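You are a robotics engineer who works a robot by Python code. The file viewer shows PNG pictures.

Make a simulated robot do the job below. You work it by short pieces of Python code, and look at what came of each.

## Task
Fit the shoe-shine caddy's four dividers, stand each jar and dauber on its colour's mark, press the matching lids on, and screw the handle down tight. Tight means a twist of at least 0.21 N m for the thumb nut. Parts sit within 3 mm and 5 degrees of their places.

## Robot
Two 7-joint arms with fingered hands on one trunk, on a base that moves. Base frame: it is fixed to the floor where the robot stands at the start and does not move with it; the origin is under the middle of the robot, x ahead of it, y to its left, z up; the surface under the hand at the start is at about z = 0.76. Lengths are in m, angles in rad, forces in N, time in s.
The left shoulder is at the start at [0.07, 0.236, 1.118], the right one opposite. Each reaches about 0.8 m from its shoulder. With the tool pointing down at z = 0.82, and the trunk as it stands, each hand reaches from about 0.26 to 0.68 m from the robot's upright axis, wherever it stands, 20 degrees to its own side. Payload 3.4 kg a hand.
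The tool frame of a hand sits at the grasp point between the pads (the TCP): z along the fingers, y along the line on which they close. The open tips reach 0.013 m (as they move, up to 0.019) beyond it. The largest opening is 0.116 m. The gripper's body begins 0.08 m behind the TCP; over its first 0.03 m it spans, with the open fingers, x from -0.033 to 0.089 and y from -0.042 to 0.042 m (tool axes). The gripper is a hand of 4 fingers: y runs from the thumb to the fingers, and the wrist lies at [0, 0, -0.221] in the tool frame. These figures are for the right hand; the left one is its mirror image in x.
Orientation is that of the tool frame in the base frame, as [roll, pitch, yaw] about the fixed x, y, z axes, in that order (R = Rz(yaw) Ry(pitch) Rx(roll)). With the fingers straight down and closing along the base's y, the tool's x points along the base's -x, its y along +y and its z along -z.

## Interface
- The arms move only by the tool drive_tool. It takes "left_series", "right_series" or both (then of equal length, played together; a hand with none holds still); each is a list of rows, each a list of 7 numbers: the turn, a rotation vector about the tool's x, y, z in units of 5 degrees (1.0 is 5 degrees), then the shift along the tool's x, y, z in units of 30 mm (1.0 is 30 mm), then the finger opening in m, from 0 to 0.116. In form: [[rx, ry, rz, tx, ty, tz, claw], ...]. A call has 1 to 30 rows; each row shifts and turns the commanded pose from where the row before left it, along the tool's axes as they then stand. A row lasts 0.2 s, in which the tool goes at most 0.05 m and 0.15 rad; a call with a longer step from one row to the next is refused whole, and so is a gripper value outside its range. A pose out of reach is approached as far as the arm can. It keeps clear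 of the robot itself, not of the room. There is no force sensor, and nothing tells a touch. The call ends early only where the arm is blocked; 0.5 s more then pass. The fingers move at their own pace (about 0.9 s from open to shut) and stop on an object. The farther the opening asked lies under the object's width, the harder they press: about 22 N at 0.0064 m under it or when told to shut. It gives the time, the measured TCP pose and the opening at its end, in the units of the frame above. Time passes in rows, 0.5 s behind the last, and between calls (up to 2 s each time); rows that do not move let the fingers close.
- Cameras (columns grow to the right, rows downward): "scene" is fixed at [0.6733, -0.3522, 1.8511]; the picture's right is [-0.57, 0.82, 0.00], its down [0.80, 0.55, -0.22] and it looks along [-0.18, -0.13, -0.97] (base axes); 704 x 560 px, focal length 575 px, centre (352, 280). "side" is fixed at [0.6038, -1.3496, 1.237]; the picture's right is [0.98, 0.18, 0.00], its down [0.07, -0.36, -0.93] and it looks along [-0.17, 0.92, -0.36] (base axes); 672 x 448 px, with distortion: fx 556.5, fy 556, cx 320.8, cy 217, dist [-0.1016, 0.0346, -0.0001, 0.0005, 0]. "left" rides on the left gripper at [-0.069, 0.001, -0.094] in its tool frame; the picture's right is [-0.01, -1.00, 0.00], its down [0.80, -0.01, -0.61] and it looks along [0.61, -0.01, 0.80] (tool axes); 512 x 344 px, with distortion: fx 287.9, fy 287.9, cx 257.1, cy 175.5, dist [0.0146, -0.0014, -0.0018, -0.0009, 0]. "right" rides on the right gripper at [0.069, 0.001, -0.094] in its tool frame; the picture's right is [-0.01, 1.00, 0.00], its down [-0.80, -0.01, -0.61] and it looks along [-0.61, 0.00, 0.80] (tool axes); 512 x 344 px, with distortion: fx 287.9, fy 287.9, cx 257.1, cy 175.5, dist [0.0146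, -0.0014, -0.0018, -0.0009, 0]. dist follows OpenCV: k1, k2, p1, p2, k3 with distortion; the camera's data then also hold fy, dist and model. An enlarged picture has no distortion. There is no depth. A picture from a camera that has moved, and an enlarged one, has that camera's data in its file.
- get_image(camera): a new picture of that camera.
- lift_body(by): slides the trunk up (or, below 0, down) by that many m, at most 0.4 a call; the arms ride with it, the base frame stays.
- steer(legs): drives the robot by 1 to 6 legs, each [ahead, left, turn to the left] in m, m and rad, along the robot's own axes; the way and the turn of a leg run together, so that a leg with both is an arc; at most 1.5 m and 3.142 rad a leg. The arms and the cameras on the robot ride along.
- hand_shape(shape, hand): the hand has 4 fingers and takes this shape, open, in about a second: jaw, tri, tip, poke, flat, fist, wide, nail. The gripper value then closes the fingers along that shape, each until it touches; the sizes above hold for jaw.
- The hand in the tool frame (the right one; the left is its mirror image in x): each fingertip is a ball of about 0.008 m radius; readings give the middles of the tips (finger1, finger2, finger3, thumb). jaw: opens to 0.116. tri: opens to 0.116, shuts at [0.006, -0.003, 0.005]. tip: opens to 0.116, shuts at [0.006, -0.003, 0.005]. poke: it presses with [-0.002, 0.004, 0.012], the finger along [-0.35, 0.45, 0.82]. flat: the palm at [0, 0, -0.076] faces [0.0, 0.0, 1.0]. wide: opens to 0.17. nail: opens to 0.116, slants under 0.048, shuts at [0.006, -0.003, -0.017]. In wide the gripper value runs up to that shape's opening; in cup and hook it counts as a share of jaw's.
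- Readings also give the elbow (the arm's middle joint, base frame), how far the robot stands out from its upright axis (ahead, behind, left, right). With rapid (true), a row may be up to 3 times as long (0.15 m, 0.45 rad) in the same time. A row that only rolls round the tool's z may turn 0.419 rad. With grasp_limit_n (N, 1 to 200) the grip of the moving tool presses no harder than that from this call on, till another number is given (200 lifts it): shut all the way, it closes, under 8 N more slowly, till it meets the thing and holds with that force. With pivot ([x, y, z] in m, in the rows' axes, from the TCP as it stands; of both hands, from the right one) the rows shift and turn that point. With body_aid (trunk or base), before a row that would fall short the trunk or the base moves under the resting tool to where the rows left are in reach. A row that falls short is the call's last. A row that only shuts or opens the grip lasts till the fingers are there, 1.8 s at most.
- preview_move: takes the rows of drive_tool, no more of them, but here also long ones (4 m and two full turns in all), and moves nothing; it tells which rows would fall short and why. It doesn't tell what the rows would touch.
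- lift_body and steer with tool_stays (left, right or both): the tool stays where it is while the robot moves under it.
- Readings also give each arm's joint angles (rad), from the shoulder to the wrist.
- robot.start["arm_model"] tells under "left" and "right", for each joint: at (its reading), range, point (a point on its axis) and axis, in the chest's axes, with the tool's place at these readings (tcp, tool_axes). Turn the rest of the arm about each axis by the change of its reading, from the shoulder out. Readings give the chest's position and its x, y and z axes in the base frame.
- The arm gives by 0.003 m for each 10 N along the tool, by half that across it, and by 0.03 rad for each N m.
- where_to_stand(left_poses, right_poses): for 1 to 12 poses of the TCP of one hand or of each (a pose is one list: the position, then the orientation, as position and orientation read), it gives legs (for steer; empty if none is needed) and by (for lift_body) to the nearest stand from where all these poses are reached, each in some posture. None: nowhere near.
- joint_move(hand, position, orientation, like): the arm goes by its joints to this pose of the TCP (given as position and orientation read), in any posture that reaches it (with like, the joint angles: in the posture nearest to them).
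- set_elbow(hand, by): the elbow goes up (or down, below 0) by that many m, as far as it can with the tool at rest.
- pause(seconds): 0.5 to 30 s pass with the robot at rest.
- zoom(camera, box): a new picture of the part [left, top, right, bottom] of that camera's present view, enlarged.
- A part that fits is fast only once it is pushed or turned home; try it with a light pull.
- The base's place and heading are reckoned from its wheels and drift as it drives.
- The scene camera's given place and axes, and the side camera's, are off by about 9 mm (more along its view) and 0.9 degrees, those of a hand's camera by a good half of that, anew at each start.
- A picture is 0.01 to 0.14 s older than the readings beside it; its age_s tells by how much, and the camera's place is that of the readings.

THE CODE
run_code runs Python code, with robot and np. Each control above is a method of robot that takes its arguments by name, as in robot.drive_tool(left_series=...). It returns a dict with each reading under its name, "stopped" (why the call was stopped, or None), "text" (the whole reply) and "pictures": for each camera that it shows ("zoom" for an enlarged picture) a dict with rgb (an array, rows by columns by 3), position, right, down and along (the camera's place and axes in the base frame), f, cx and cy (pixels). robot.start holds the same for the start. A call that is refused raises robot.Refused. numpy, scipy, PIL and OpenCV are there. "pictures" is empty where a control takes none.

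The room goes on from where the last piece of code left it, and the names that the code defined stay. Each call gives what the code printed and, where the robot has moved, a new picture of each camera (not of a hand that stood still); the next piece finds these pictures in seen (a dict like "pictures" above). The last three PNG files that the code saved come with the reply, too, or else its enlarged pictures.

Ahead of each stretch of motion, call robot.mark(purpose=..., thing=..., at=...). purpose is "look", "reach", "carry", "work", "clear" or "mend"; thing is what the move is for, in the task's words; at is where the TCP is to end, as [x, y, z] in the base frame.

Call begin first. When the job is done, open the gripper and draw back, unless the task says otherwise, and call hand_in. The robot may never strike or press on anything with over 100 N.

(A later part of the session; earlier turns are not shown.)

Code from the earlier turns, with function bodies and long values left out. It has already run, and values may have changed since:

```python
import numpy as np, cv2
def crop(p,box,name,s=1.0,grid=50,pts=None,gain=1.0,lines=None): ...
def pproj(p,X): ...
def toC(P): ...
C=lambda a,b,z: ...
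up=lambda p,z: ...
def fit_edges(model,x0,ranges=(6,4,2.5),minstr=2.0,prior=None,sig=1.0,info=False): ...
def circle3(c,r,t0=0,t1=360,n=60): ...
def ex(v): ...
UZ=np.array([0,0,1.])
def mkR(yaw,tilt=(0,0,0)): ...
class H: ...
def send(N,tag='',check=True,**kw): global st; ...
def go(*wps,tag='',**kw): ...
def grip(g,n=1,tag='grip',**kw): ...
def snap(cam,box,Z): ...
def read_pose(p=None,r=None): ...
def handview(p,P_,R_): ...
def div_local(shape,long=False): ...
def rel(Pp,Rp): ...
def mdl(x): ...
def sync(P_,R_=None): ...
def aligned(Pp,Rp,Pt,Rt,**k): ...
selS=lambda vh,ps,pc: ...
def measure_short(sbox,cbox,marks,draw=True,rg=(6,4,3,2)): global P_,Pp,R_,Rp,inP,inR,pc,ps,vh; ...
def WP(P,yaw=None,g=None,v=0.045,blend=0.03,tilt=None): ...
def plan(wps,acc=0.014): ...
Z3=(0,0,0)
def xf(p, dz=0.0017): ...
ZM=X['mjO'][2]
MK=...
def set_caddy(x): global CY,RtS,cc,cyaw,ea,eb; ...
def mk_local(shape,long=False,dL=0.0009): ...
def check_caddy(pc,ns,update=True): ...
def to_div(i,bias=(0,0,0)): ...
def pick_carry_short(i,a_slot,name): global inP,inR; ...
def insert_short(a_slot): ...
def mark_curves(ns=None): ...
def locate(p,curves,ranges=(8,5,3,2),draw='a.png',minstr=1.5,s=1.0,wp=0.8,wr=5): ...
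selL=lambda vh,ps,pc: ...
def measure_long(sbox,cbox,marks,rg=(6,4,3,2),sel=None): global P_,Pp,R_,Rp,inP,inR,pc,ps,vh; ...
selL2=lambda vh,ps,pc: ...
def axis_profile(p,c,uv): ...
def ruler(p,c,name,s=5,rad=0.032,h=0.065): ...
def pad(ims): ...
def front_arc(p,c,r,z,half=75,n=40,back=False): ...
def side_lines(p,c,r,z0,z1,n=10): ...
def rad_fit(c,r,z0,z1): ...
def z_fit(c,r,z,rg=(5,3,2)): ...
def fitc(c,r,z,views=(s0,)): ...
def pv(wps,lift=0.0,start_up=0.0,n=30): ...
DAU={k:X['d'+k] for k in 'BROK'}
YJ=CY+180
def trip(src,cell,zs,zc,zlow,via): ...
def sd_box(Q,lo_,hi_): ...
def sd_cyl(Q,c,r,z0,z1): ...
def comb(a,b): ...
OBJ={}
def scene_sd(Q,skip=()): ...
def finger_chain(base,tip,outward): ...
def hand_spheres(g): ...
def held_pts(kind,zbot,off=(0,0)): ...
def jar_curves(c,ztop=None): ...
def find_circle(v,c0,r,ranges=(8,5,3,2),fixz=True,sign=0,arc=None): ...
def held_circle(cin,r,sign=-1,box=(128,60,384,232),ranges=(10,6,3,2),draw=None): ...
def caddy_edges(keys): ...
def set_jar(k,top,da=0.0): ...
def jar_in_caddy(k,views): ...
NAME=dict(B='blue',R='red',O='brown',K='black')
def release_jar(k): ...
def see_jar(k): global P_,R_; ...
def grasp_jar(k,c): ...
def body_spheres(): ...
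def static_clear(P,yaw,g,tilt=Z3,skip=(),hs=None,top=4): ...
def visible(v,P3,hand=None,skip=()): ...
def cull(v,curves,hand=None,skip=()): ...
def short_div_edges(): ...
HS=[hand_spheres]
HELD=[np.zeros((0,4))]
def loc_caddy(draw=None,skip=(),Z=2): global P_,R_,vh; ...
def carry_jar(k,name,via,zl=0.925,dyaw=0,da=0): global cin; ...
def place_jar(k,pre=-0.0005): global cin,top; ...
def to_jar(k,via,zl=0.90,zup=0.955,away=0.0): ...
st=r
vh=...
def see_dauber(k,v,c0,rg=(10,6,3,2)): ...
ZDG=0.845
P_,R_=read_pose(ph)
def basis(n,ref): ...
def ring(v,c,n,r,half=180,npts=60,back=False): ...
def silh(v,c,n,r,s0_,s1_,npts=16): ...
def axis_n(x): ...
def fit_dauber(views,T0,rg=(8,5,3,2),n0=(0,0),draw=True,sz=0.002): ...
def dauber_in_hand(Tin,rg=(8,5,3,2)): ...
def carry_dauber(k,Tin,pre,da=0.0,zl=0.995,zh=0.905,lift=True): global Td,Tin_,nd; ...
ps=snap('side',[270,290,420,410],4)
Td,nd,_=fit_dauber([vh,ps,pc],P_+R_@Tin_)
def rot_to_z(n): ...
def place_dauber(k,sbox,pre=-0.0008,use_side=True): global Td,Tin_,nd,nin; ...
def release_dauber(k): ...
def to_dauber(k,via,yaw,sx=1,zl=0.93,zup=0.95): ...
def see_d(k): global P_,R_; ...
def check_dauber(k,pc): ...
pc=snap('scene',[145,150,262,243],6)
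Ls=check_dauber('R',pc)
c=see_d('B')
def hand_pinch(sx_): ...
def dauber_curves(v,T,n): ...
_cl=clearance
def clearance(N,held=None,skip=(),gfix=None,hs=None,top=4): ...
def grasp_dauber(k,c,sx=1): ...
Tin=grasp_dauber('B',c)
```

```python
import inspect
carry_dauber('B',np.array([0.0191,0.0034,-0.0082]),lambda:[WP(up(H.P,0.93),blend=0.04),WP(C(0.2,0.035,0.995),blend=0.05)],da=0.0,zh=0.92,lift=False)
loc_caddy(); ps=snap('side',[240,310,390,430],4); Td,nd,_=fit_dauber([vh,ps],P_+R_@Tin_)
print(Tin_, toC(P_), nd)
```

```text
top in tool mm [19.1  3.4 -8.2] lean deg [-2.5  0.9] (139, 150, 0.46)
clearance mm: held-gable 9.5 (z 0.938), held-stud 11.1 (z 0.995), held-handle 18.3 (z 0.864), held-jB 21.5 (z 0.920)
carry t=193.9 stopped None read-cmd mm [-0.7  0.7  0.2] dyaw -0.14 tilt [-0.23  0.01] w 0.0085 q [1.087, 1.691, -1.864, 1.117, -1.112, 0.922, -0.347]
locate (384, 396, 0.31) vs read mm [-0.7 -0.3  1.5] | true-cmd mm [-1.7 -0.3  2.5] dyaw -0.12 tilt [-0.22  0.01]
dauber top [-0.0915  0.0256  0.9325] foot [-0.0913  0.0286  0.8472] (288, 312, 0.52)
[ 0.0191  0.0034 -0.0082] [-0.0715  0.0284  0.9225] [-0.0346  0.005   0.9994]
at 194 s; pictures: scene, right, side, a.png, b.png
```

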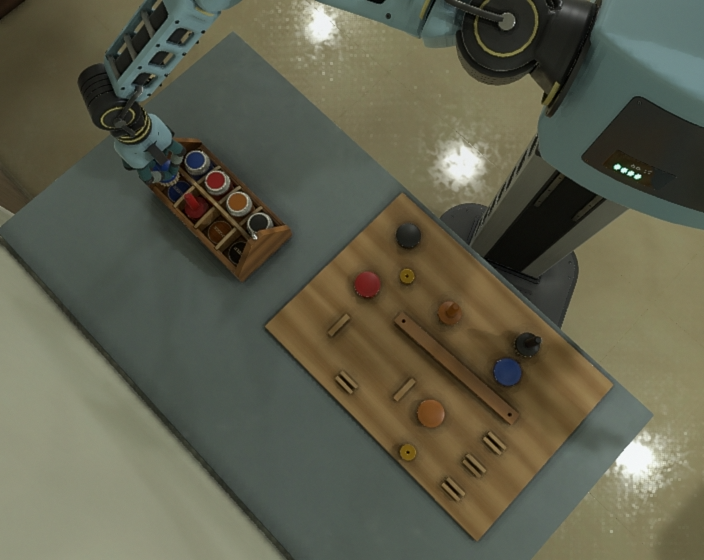

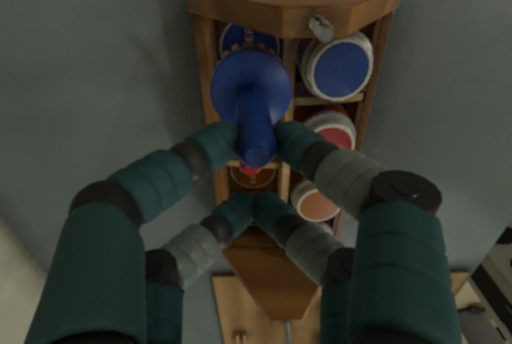

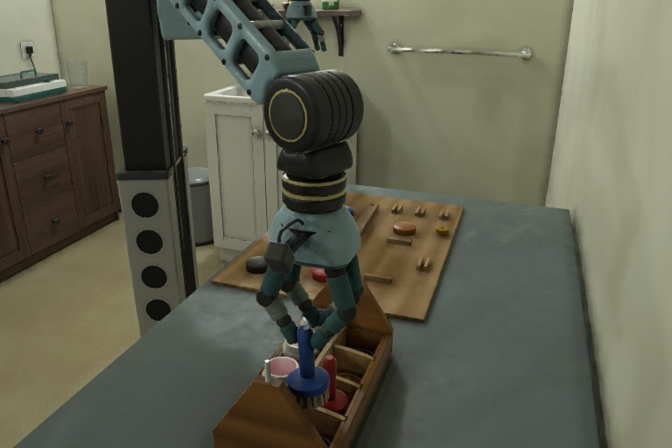

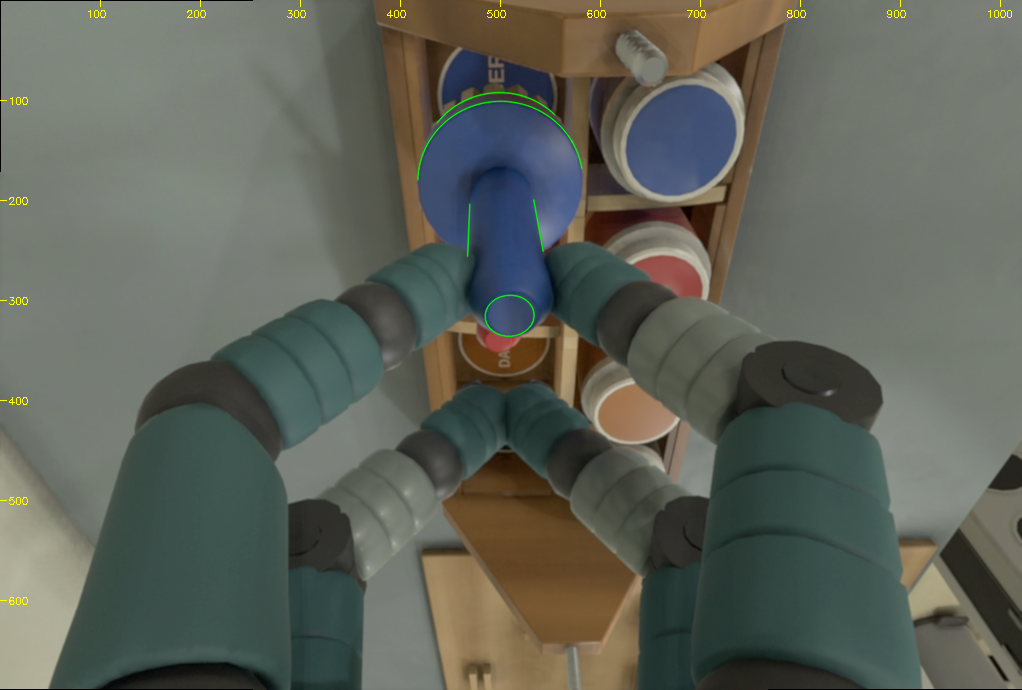

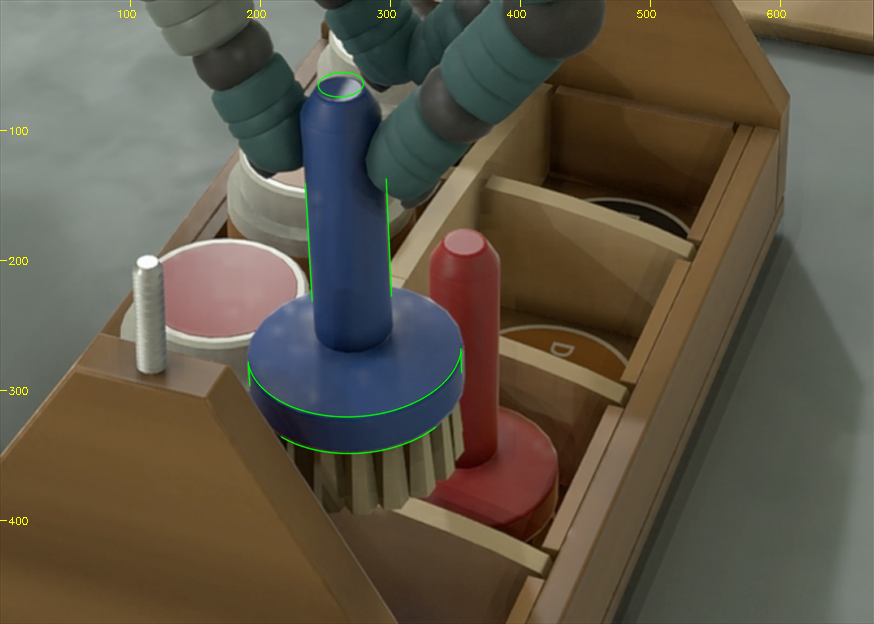

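```python
place_dauber('B',[240,330,390,448],pre=-0.001,use_side=False)
ps=snap('side',[260,350,372,425],6); crop(ps,[0,0,ps['rgb'].shape[1],ps['rgb'].shape[0]],'b.png',s=1.3,gain=1.4,lines=[pproj(ps,c) for c in dauber_curves(ps,Td,nd)])
```

```text
clearance mm: held-longdiv 2.1 (z 0.880), held-endliner 4.3 (z 0.870), hand-dR 5.1 (z 0.860), held-shortdiv 6.1 (z 0.854)
lower t=195.6 stopped None read-cmd mm [ 0.7 -0.3 -0.1] dyaw -0.03 tilt [0.07 2.  ] w 0.0085 q [0.881, 1.396, -1.963, 0.78, -0.749, 0.831, -0.541]
locate (197, 211, 0.41) vs read mm [-0.4  0.8  0.5] | true-cmd mm [ 0.8 -0.5  0. ] dyaw -0.12 tilt [-0.04  1.98]
dauber top [-0.091   0.0306  0.8605] foot [-0.0912  0.0313  0.7752] (64, 150, 0.27)
set t=196.5 stopped None read-cmd mm [0.7 0.8 0.5] dyaw -0.03 tilt [-0.23  1.94] w 0.0085 q [0.869, 1.391, -1.965, 0.78, -0.738, 0.819, -0.543]
locate (220, 228, 0.46) vs read mm [-1.1 -0.6 -0.4] | true-cmd mm [ 0.3 -0.4  1.1] dyaw -0.13 tilt [-0.17  1.94]
dauber top [-0.0902  0.0289  0.8571] foot [-0.0889  0.0293  0.7718] (64, 150, 0.28)
at 196 s; pictures: scene, right, side, a.png, b.png
```

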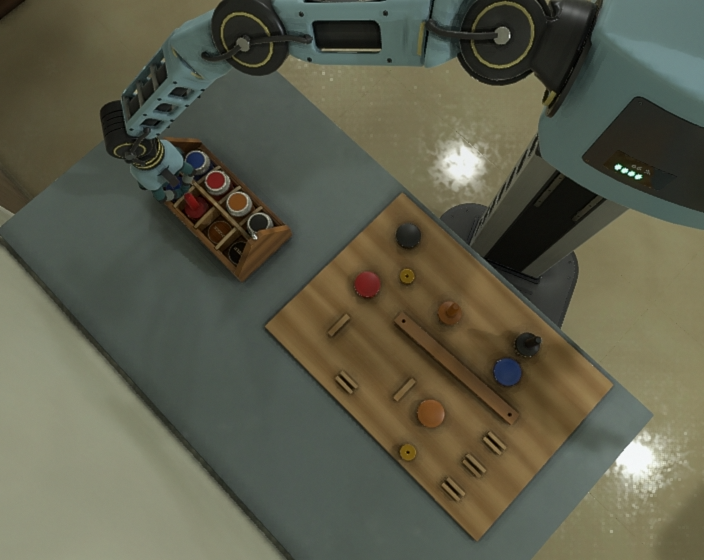

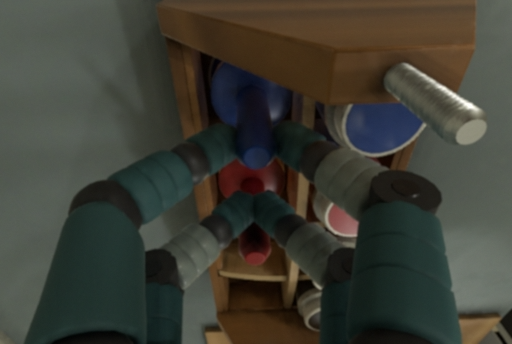

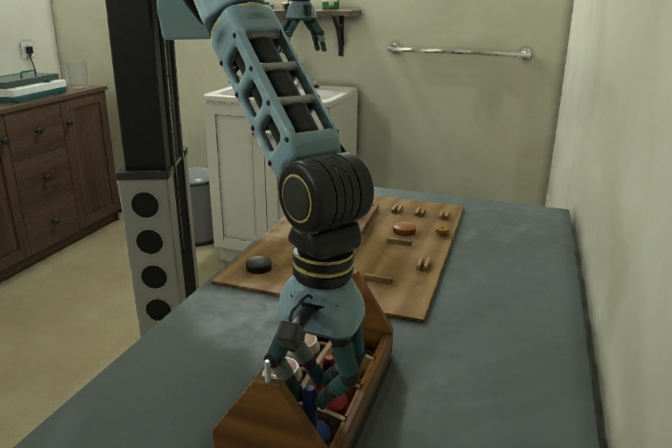

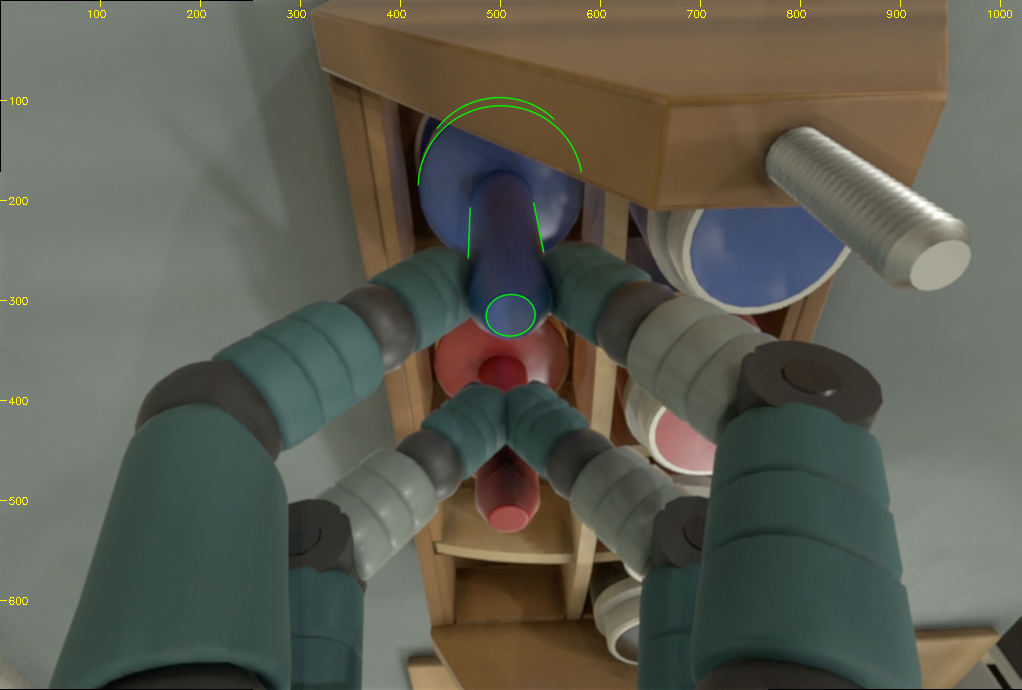

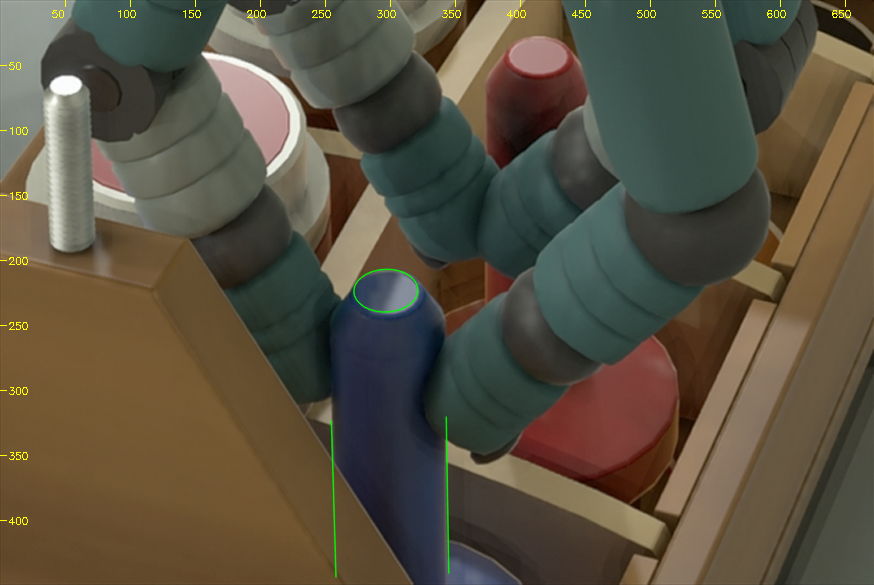

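```python
release_dauber('B'); HS[0]=hand_spheres
to_dauber('K',[C(0.2,0.035,0.975),np.array([0.47,-0.33,0.95])],YJ,sx=-1,zl=0.93,zup=0.96)
pc=snap('scene',[130,120,247,213],6); Ls=check_dauber('B',pc)+check_dauber('R',pc); crop(pc,[0,0,pc['rgb'].shape[1],pc['rgb'].shape[0]],'b.png',s=1.3,gain=1.4,lines=Ls)
c=see_d('K')
```

```text
open t=197.5 stopped None read-cmd mm [ 1.3 -0.6 -0.6] dyaw -0.03 tilt [-0.09  2.09] w 0.0291 q [0.867, 1.389, -1.965, 0.777, -0.735, 0.819, -0.545]
clearance mm: hand-dB 4.2 (z 0.850), hand-dR 12.2 (z 0.850), hand-dK 17.4 (z 0.878), hand-jB 19.1 (z 0.850)
pre dK t=203.3 stopped None read-cmd mm [ 0.7  0.5 -1.6] dyaw -0.19 tilt [-0.18 -0.  ] w 0.0319 q [0.906, 0.332, -1.791, 1.97, -2.325, 1.461, 2.149]
dauber B off mark mm [ 0.3 -1.3] (122, 132, 0.31)
dauber R off mark mm [-1.7  0.2] (98, 132, 0.39)
dauber seen vs known mm [-0.1 -1.9  0. ] (125, 130, 0.48)
at 203 s; pictures: scene, right, side, b.png, a.png
```

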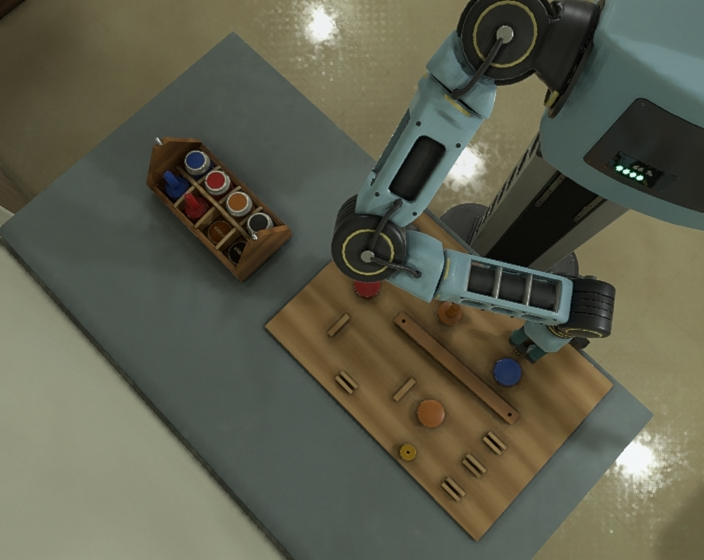

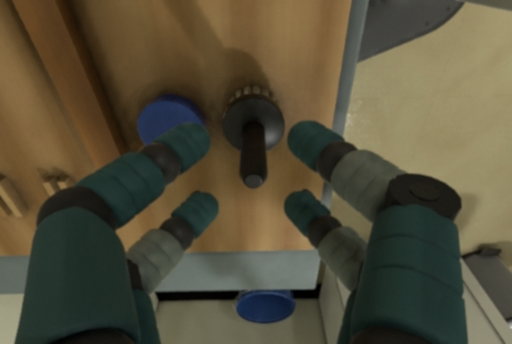

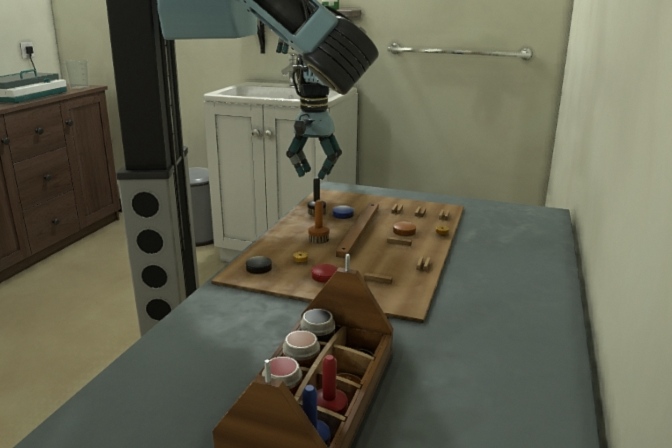

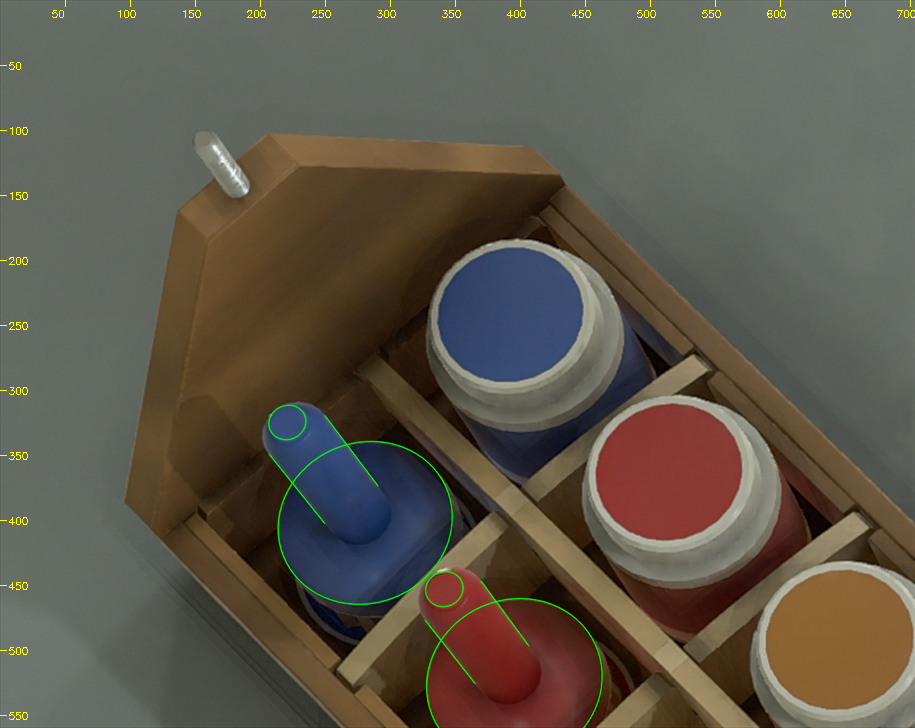

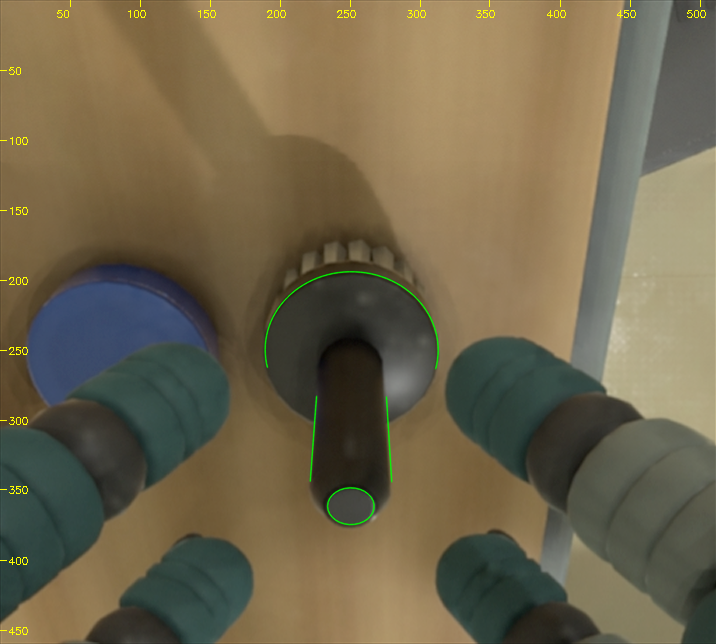

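```python
TinK=grasp_dauber('K',c,sx=-1)
T2,stt=dauber_in_hand(TinK); print(T2,stt)
```

```text
clearance mm: hand-dK 5.9 (z 0.845), hand-lB 53.1 (z 0.845), hand-top 64.0 (z 0.845), hand-dO 86.9 (z 0.845)
down t=205.4 stopped None read-cmd mm [-0.5  1.  -0.9] dyaw -0.19 tilt [-0.18 -0.  ] w 0.0272 q [0.859, 0.325, -1.829, 1.89, -2.379, 1.391, 2.128]
top in tool mm [-20.2  -0.9  -8.2] lean deg [-0.4 -0.9] (128, 150, 0.5)
close t=207.0 stopped None read-cmd mm [-0.5  0.8 -1.1] dyaw -0.19 tilt [-0.18 -0.  ] w 0.0013 q [0.859, 0.325, -1.829, 1.89, -2.379, 1.391, 2.128]
[[0.0188, 0.007, 0.0041], [-0.0194, 0.0129, 0.0037], [-0.0187, -0.0128, 0.0037], [0.0193, -0.0037, 0.0039]]
top in tool mm [-27.5   0.   -8.2] lean deg [0.7 6.2] (67, 150, 0.48)
[-0.0275  0.     -0.0082] (67, 150, 0.48)
at 207 s; pictures: scene, right, side, 873_zoom.png, 875_zoom.png, 876_zoom.png
```

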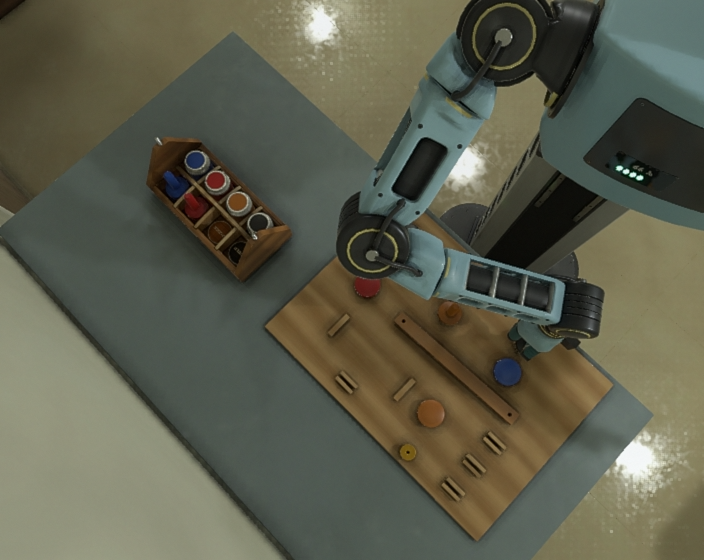

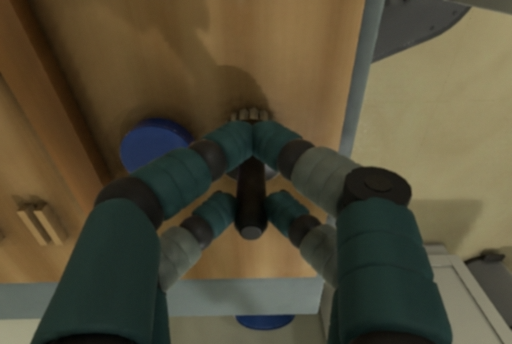

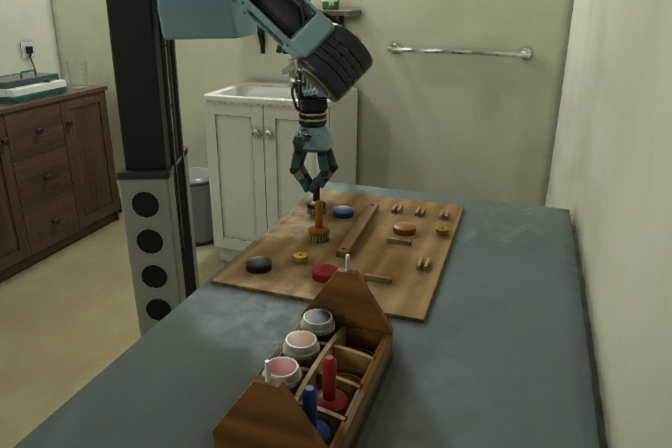

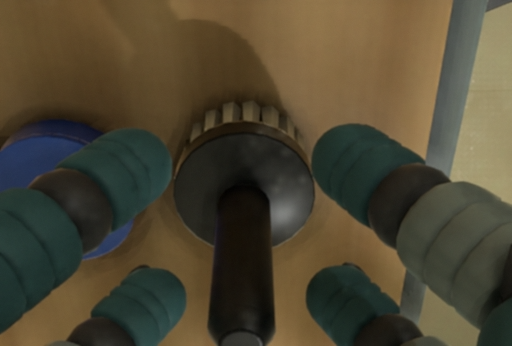

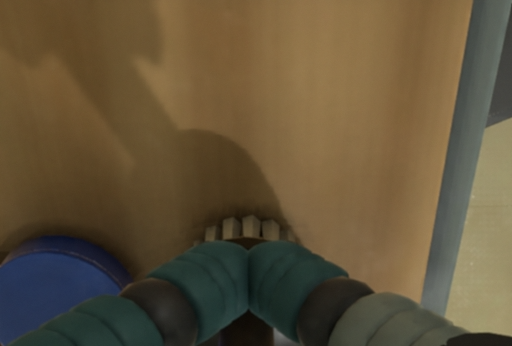

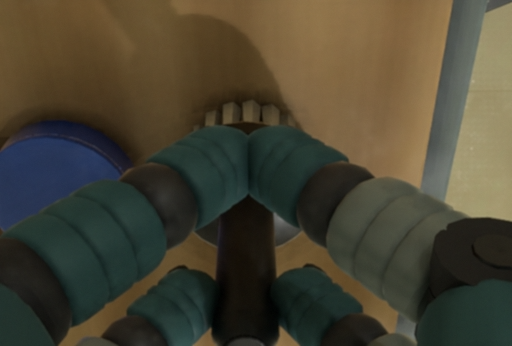

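```python
p=snap('right',[170,80,341,260],3); P_,R_=read_pose(p); v=handview(p,P_,R_); print(v['rgb'].shape)
T0=P_+R_@TinK
crop(v,[0,0,v['rgb'].shape[1],v['rgb'].shape[0]],'a.png',s=1.6,gain=2.0,lines=[pproj(v,c_) for c_ in dauber_curves(v,T0,UZ)+[circle3(T0-UZ*0.0617,0.0218,n=70)]])
```

```text
(540, 513, 3)
at 207 s; pictures: a.png
```

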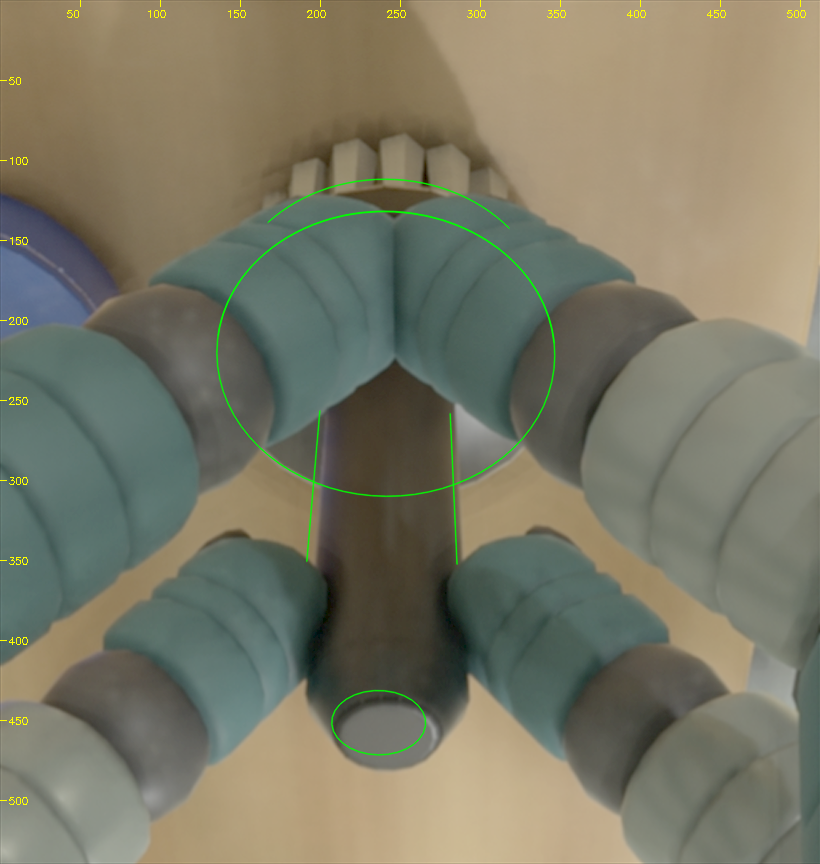

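```python
DSX=[-1]
_dc_old=dauber_curves
def dauber_curves(v,T,n):
    if v['cam']=='right' and DSX[0]<0:
        e1,e2=basis(n,np.array(v['position'])-T)
        def arc(c,r,t0,t1,m):
            t=np.radians(np.linspace(t0,t1,m)); return c+r*(np.outer(np.cos(t),e1)+np.outer(np.sin(t),e2))
        return [ring(v,T,n,0.0044,180,30)]+silh(v,T,n,0.008,-0.043,-0.022,16)+[arc(T-n*0.0617,0.0218,133,152,10),arc(T-n*0.0617,0.0218,-152,-133,10),arc(T-n*0.0705,0.0218,-12,12,10)]
    return _dc_old(v,T,n)
def dauber_in_hand(Tin,rg=(8,5,3,2),draw=False):
    p=snap('right',[128,30,384,260] if DSX[0]<0 else [128,0,384,230],2); P0,R0=read_pose(p); v=handview(p,P0,R0); T0=P0+R0@Tin
    mdl=lambda x:[(v,c) for c in dauber_curves(v,np.r_[x[:2],T0[2]],axis_n(x[2:]))]
    x,stt=fit_edges(mdl,np.r_[T0[:2],0,0],rg,prior=lambda x:x[2:]/0.05); Tin=R0.T@(np.r_[x[:2],T0[2]]-P0); print('top in tool mm',np.round(Tin*1000,1),'lean deg',np.round(np.degrees(x[2:]),1),stt)
    if draw: crop(v,[0,0,v['rgb'].shape[1],v['rgb'].shape[0]],'a.png',s=1.7,gain=2.0,lines=[pproj(v,c) for _,c in mdl(x)])
    return Tin,stt
TinK,stt=dauber_in_hand(np.array([-0.0212,0,-0.0082]),rg=(5,3,2))
robot.mark(purpose='carry',thing='black dauber',at=[float(v) for v in C(*MK['dK'],0.848)-mkR(YJ)[:,0]*TinK[0]])
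assert abs(TinK[0]+0.019)<0.0035
go(WP(H.P+[0,0,0.015],v=0.012),tag='lift')
TinK,stt=dauber_in_hand(TinK,draw=True); print(st['right_fingertips'])
```

```text
top in tool mm [-22.6   0.2  -8.2] lean deg [0.1 1.5] (86, 92, 0.52)
Traceback (most recent call last):
  File "code88", line 18, in <module>
    assert abs(TinK[0]+0.019)<0.0035
           ^^^^^^^^^^^^^^^^^^^^^^^^^
AssertionError
at 207 s; pictures: 882_zoom.png, 883_zoom.png
```

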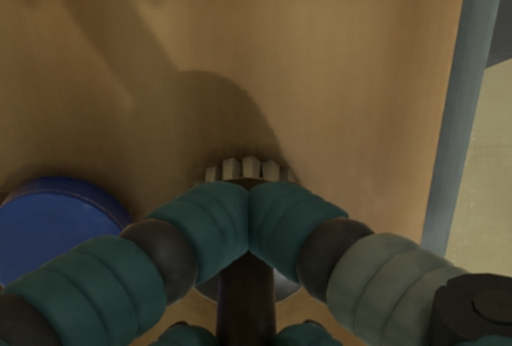

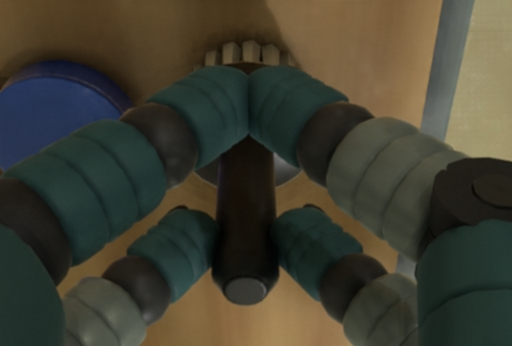

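```python
go(WP(H.P+[0,0,0.015],v=0.012),tag='lift')
T2,stt=dauber_in_hand(TinK,rg=(6,4,3,2),draw=True); print(st['right_fingertips'])
```

```text
lift t=208.0 stopped None read-cmd mm [-0.7  0.9 -0.8] dyaw -0.19 tilt [-0.18 -0.  ] w 0.0012 q [0.876, 0.333, -1.812, 1.936, -2.361, 1.426, 2.138]
top in tool mm [-23.   -0.1  -8.2] lean deg [0.3 1.6] (82, 92, 0.44)
[[0.0188, 0.007, 0.0041], [-0.0194, 0.0129, 0.0037], [-0.0187, -0.0128, 0.0037], [0.0185, -0.0036, 0.0044]]
at 208 s; pictures: scene, right, side, a.png
```

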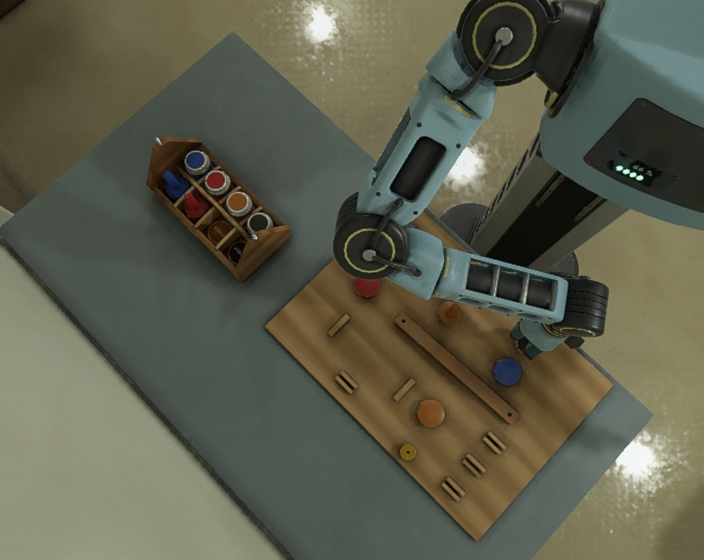

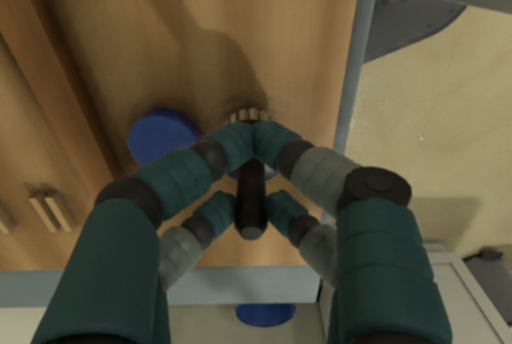

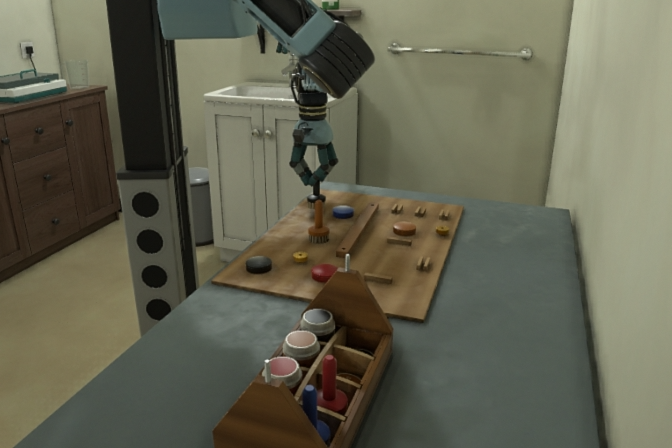

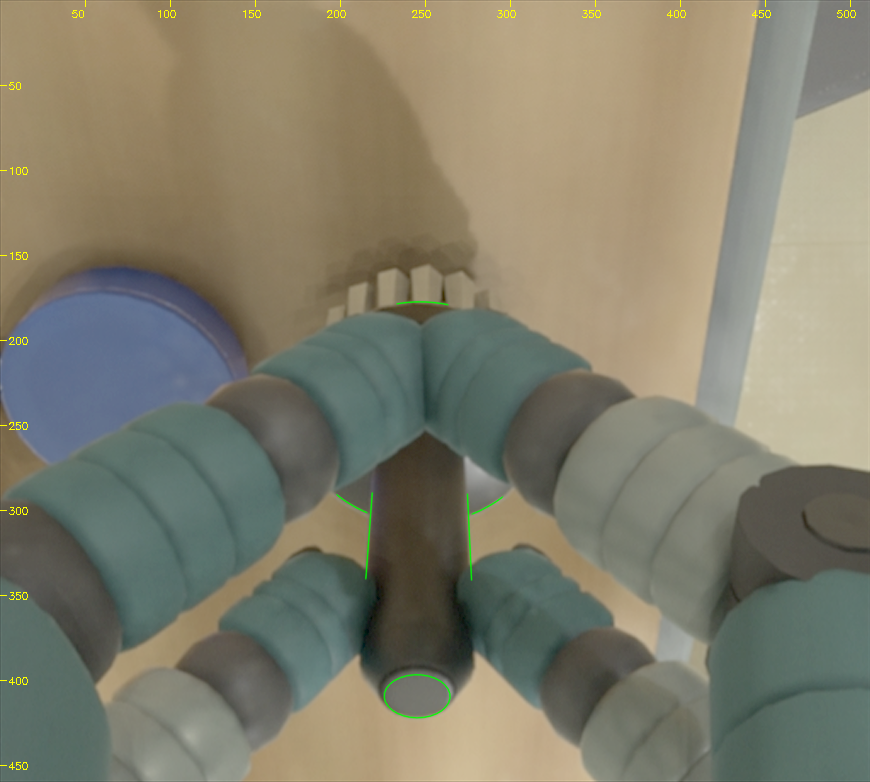

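```python
TinK=np.array([-0.022,0,-0.0092])
carry_dauber('K',TinK,lambda:[WP(up(H.P,0.93)+[0.02,0,0],blend=0.04),WP(np.array([0.47,-0.30,0.965]),blend=0.06),WP(C(0.22,0.035,0.995),blend=0.05)],da=-0.001,zh=0.92,lift=False)
loc_caddy(); ps=snap('side',[290,270,402,385],4); Td,nd,_=fit_dauber([vh,ps],P_+R_@Tin_)
print(R_.T@(Td-P_), toC(P_), nd)
```

```text
top in tool mm [-21.4   0.4  -9.2] lean deg [-0.1  1.1] (79, 92, 0.37)
clearance mm: held-gable 10.5 (z 0.938), held-stud 11.4 (z 0.995), held-lB 16.7 (z 0.864), held-jK 24.1 (z 0.920)
carry t=213.8 stopped None read-cmd mm [-2.3 -1.4  1.7] dyaw -0.19 tilt [-0.06 -0.02] w 0.0014 q [1.103, 1.761, -1.77, 1.653, -1.529, 0.909, 0.258]
locate (419, 419, 0.29) vs read mm [-1.1  0.7  0.4] | true-cmd mm [-2.4 -0.2  2.3] dyaw -0.21 tilt [-0.08 -0.05]
dauber top [0.0892 0.0276 0.9319] foot [0.0891 0.0281 0.8466] (193, 254, 0.5)
[-0.0222  0.0002 -0.0096] [0.067  0.0277 0.9223] [-0.0061  0.0025  1.    ]
at 214 s; pictures: scene, right, side, a.png, b.png
```

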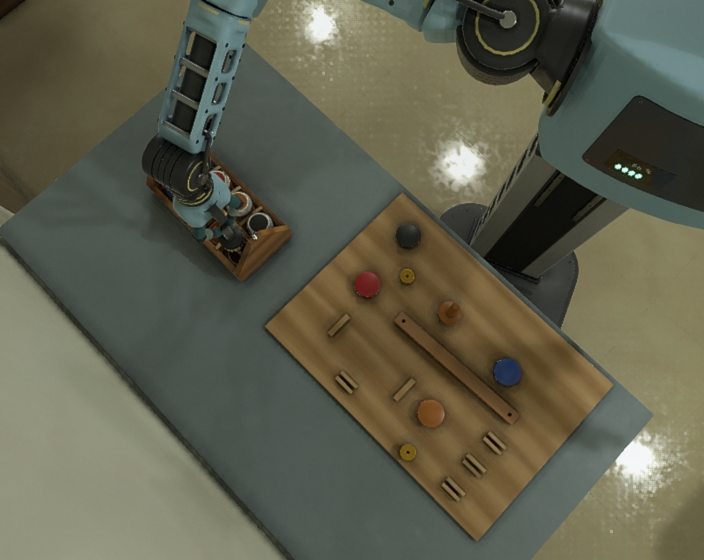

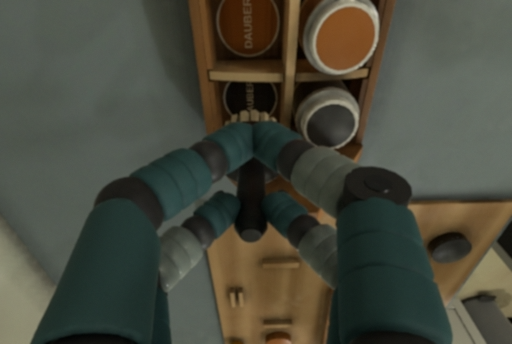

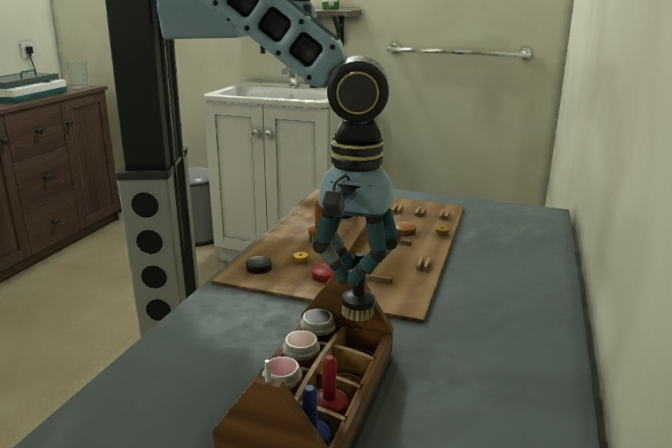

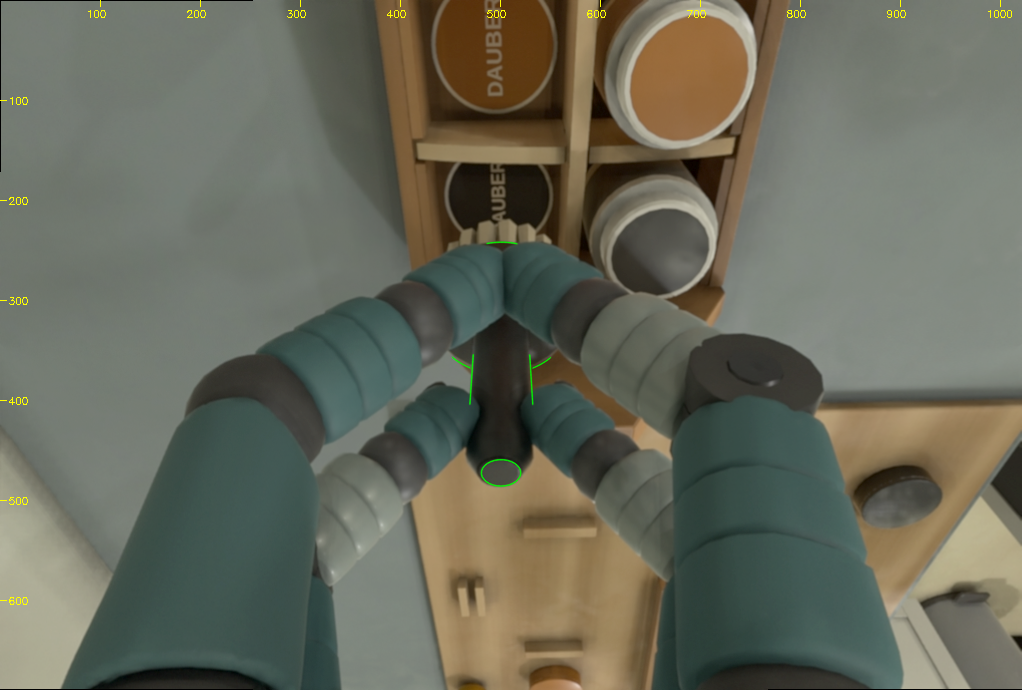

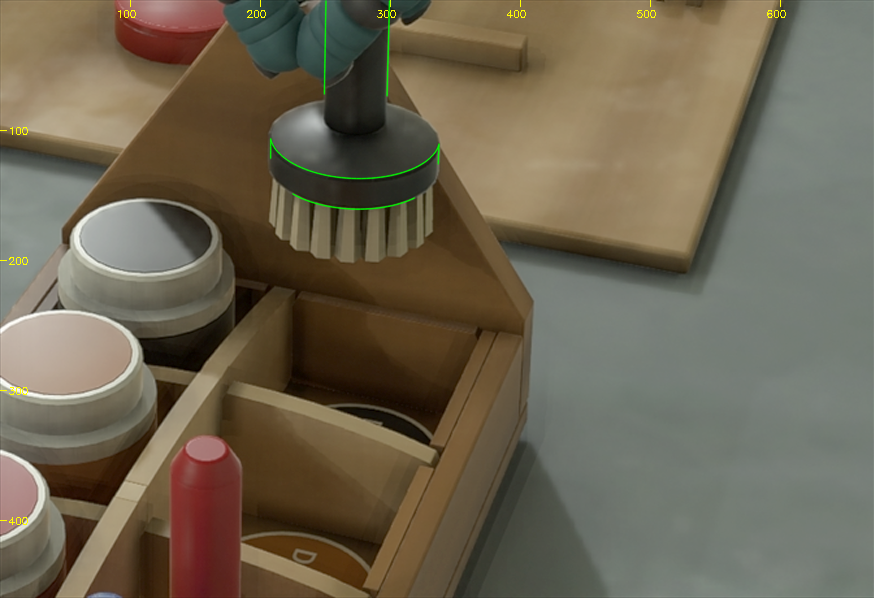

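```python
place_dauber('K',[300,295,412,380],pre=-0.001,use_side=True)
```

```text
clearance mm: held-shortdiv 4.1 (z 0.854), held-longdiv 4.4 (z 0.880), held-wall 5.5 (z 0.860), held-endliner 6.4 (z 0.870)
lower t=215.4 stopped None read-cmd mm [ 1.8  0.8 -1.1] dyaw -0.14 tilt [0.06 0.32] w 0.0014 q [1.0, 1.56, -1.869, 1.45, -1.438, 0.714, 0.22]
locate (279, 290, 0.26) vs read mm [-0.6  0.   0.8] | true-cmd mm [ 1.1  1.1 -0.4] dyaw -0.12 tilt [-0.01  0.26]
dauber top [0.0906 0.0312 0.86  ] foot [0.0903 0.0309 0.7747] (181, 254, 0.58)
set t=216.2 stopped None read-cmd mm [ 0.7 -0.3 -0.1] dyaw -0.14 tilt [0.09 0.19] w 0.0014 q [0.991, 1.553, -1.873, 1.442, -1.428, 0.7, 0.213]
locate (263, 269, 0.33) vs read mm [-0.9  0.5  0.6] | true-cmd mm [0.2 0.7 0.5] dyaw -0.12 tilt [0.07 0.18]
dauber top [0.0896 0.0293 0.8574] foot [0.0901 0.0295 0.7721] (191, 254, 0.53)
at 216 s; pictures: scene, right, side, a.png, b.png
```

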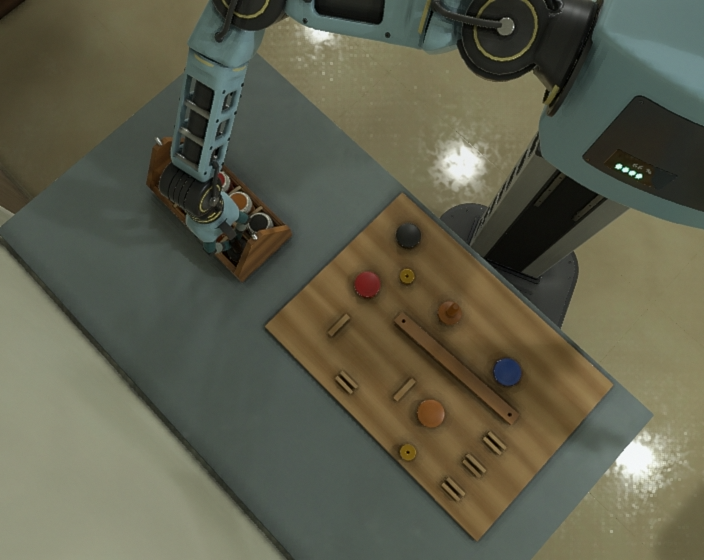

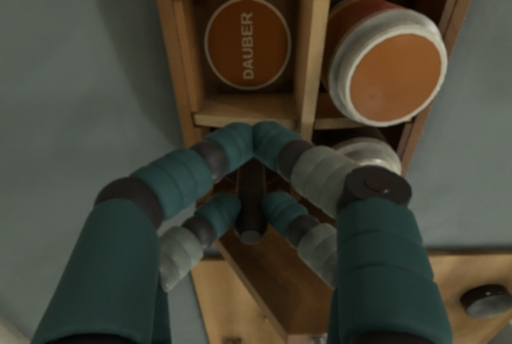

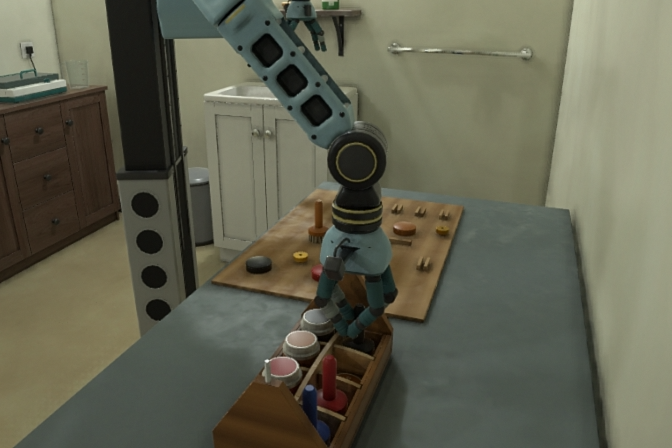

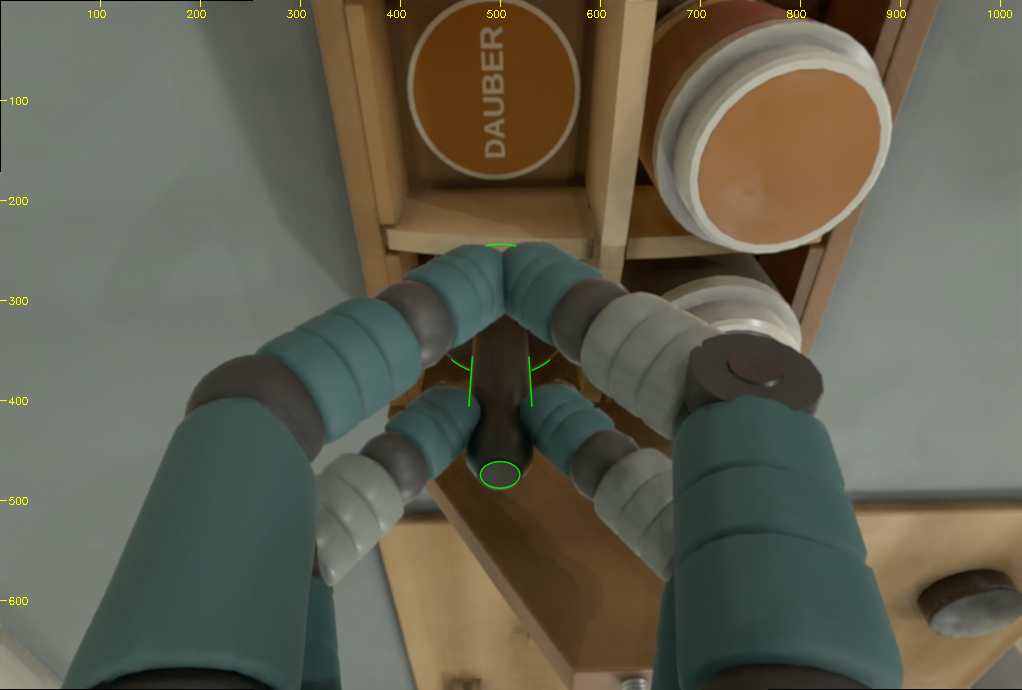

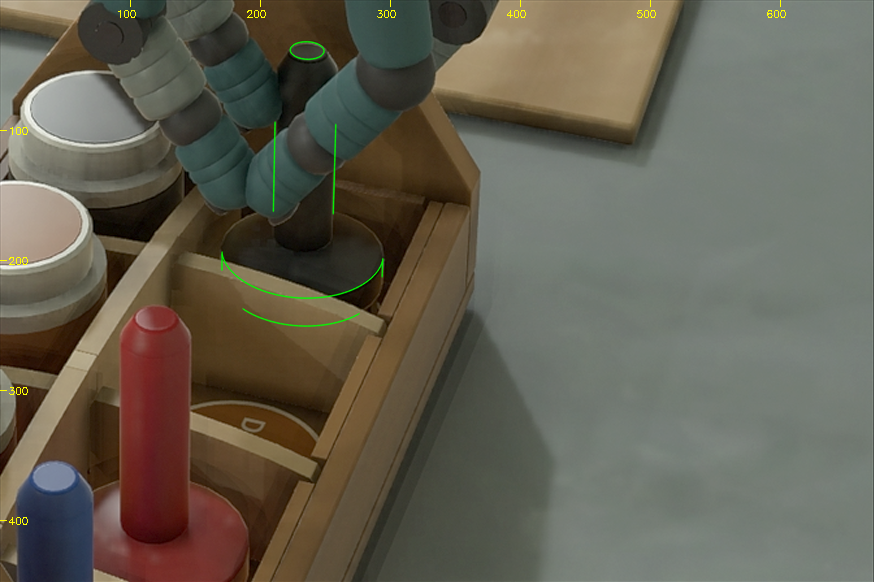

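```python
release_dauber('K'); HS[0]=hand_spheres; DSX[0]=1
to_dauber('O',[C(0.2,0.035,0.965),np.array([0.47,-0.38,0.93])],YJ,sx=1,zl=0.905,zup=0.95)
pc=snap('scene',[180,190,297,283],6); Ls=check_dauber('K',pc); crop(pc,[0,0,pc['rgb'].shape[1],pc['rgb'].shape[0]],'b.png',s=1.3,gain=1.4,lines=Ls)
c=see_d('O')
```

```text
open t=217.3 stopped None read-cmd mm [ 0.4  1.3 -2.3] dyaw -0.14 tilt [0.04 0.2 ] w 0.0278 q [0.99, 1.55, -1.874, 1.438, -1.429, 0.698, 0.215]
clearance mm: hand-dK 5.0 (z 0.851), hand-dO 17.4 (z 0.878), hand-jK 17.9 (z 0.851), hand-jO 20.5 (z 0.851)
pre dO t=222.2 stopped None read-cmd mm [ 1.2  1.2 -2.3] dyaw -0.14 tilt [-0.08  0.22] w 0.0318 q [0.922, 0.787, -1.801, 2.199, -2.367, 1.335, 1.958]
dauber K off mark mm [-0.4 -1.1] (115, 132, 0.49)
dauber seen vs known mm [0.4 0.8 0. ] (126, 130, 0.72)
at 222 s; pictures: scene, right, side, b.png, a.png
```

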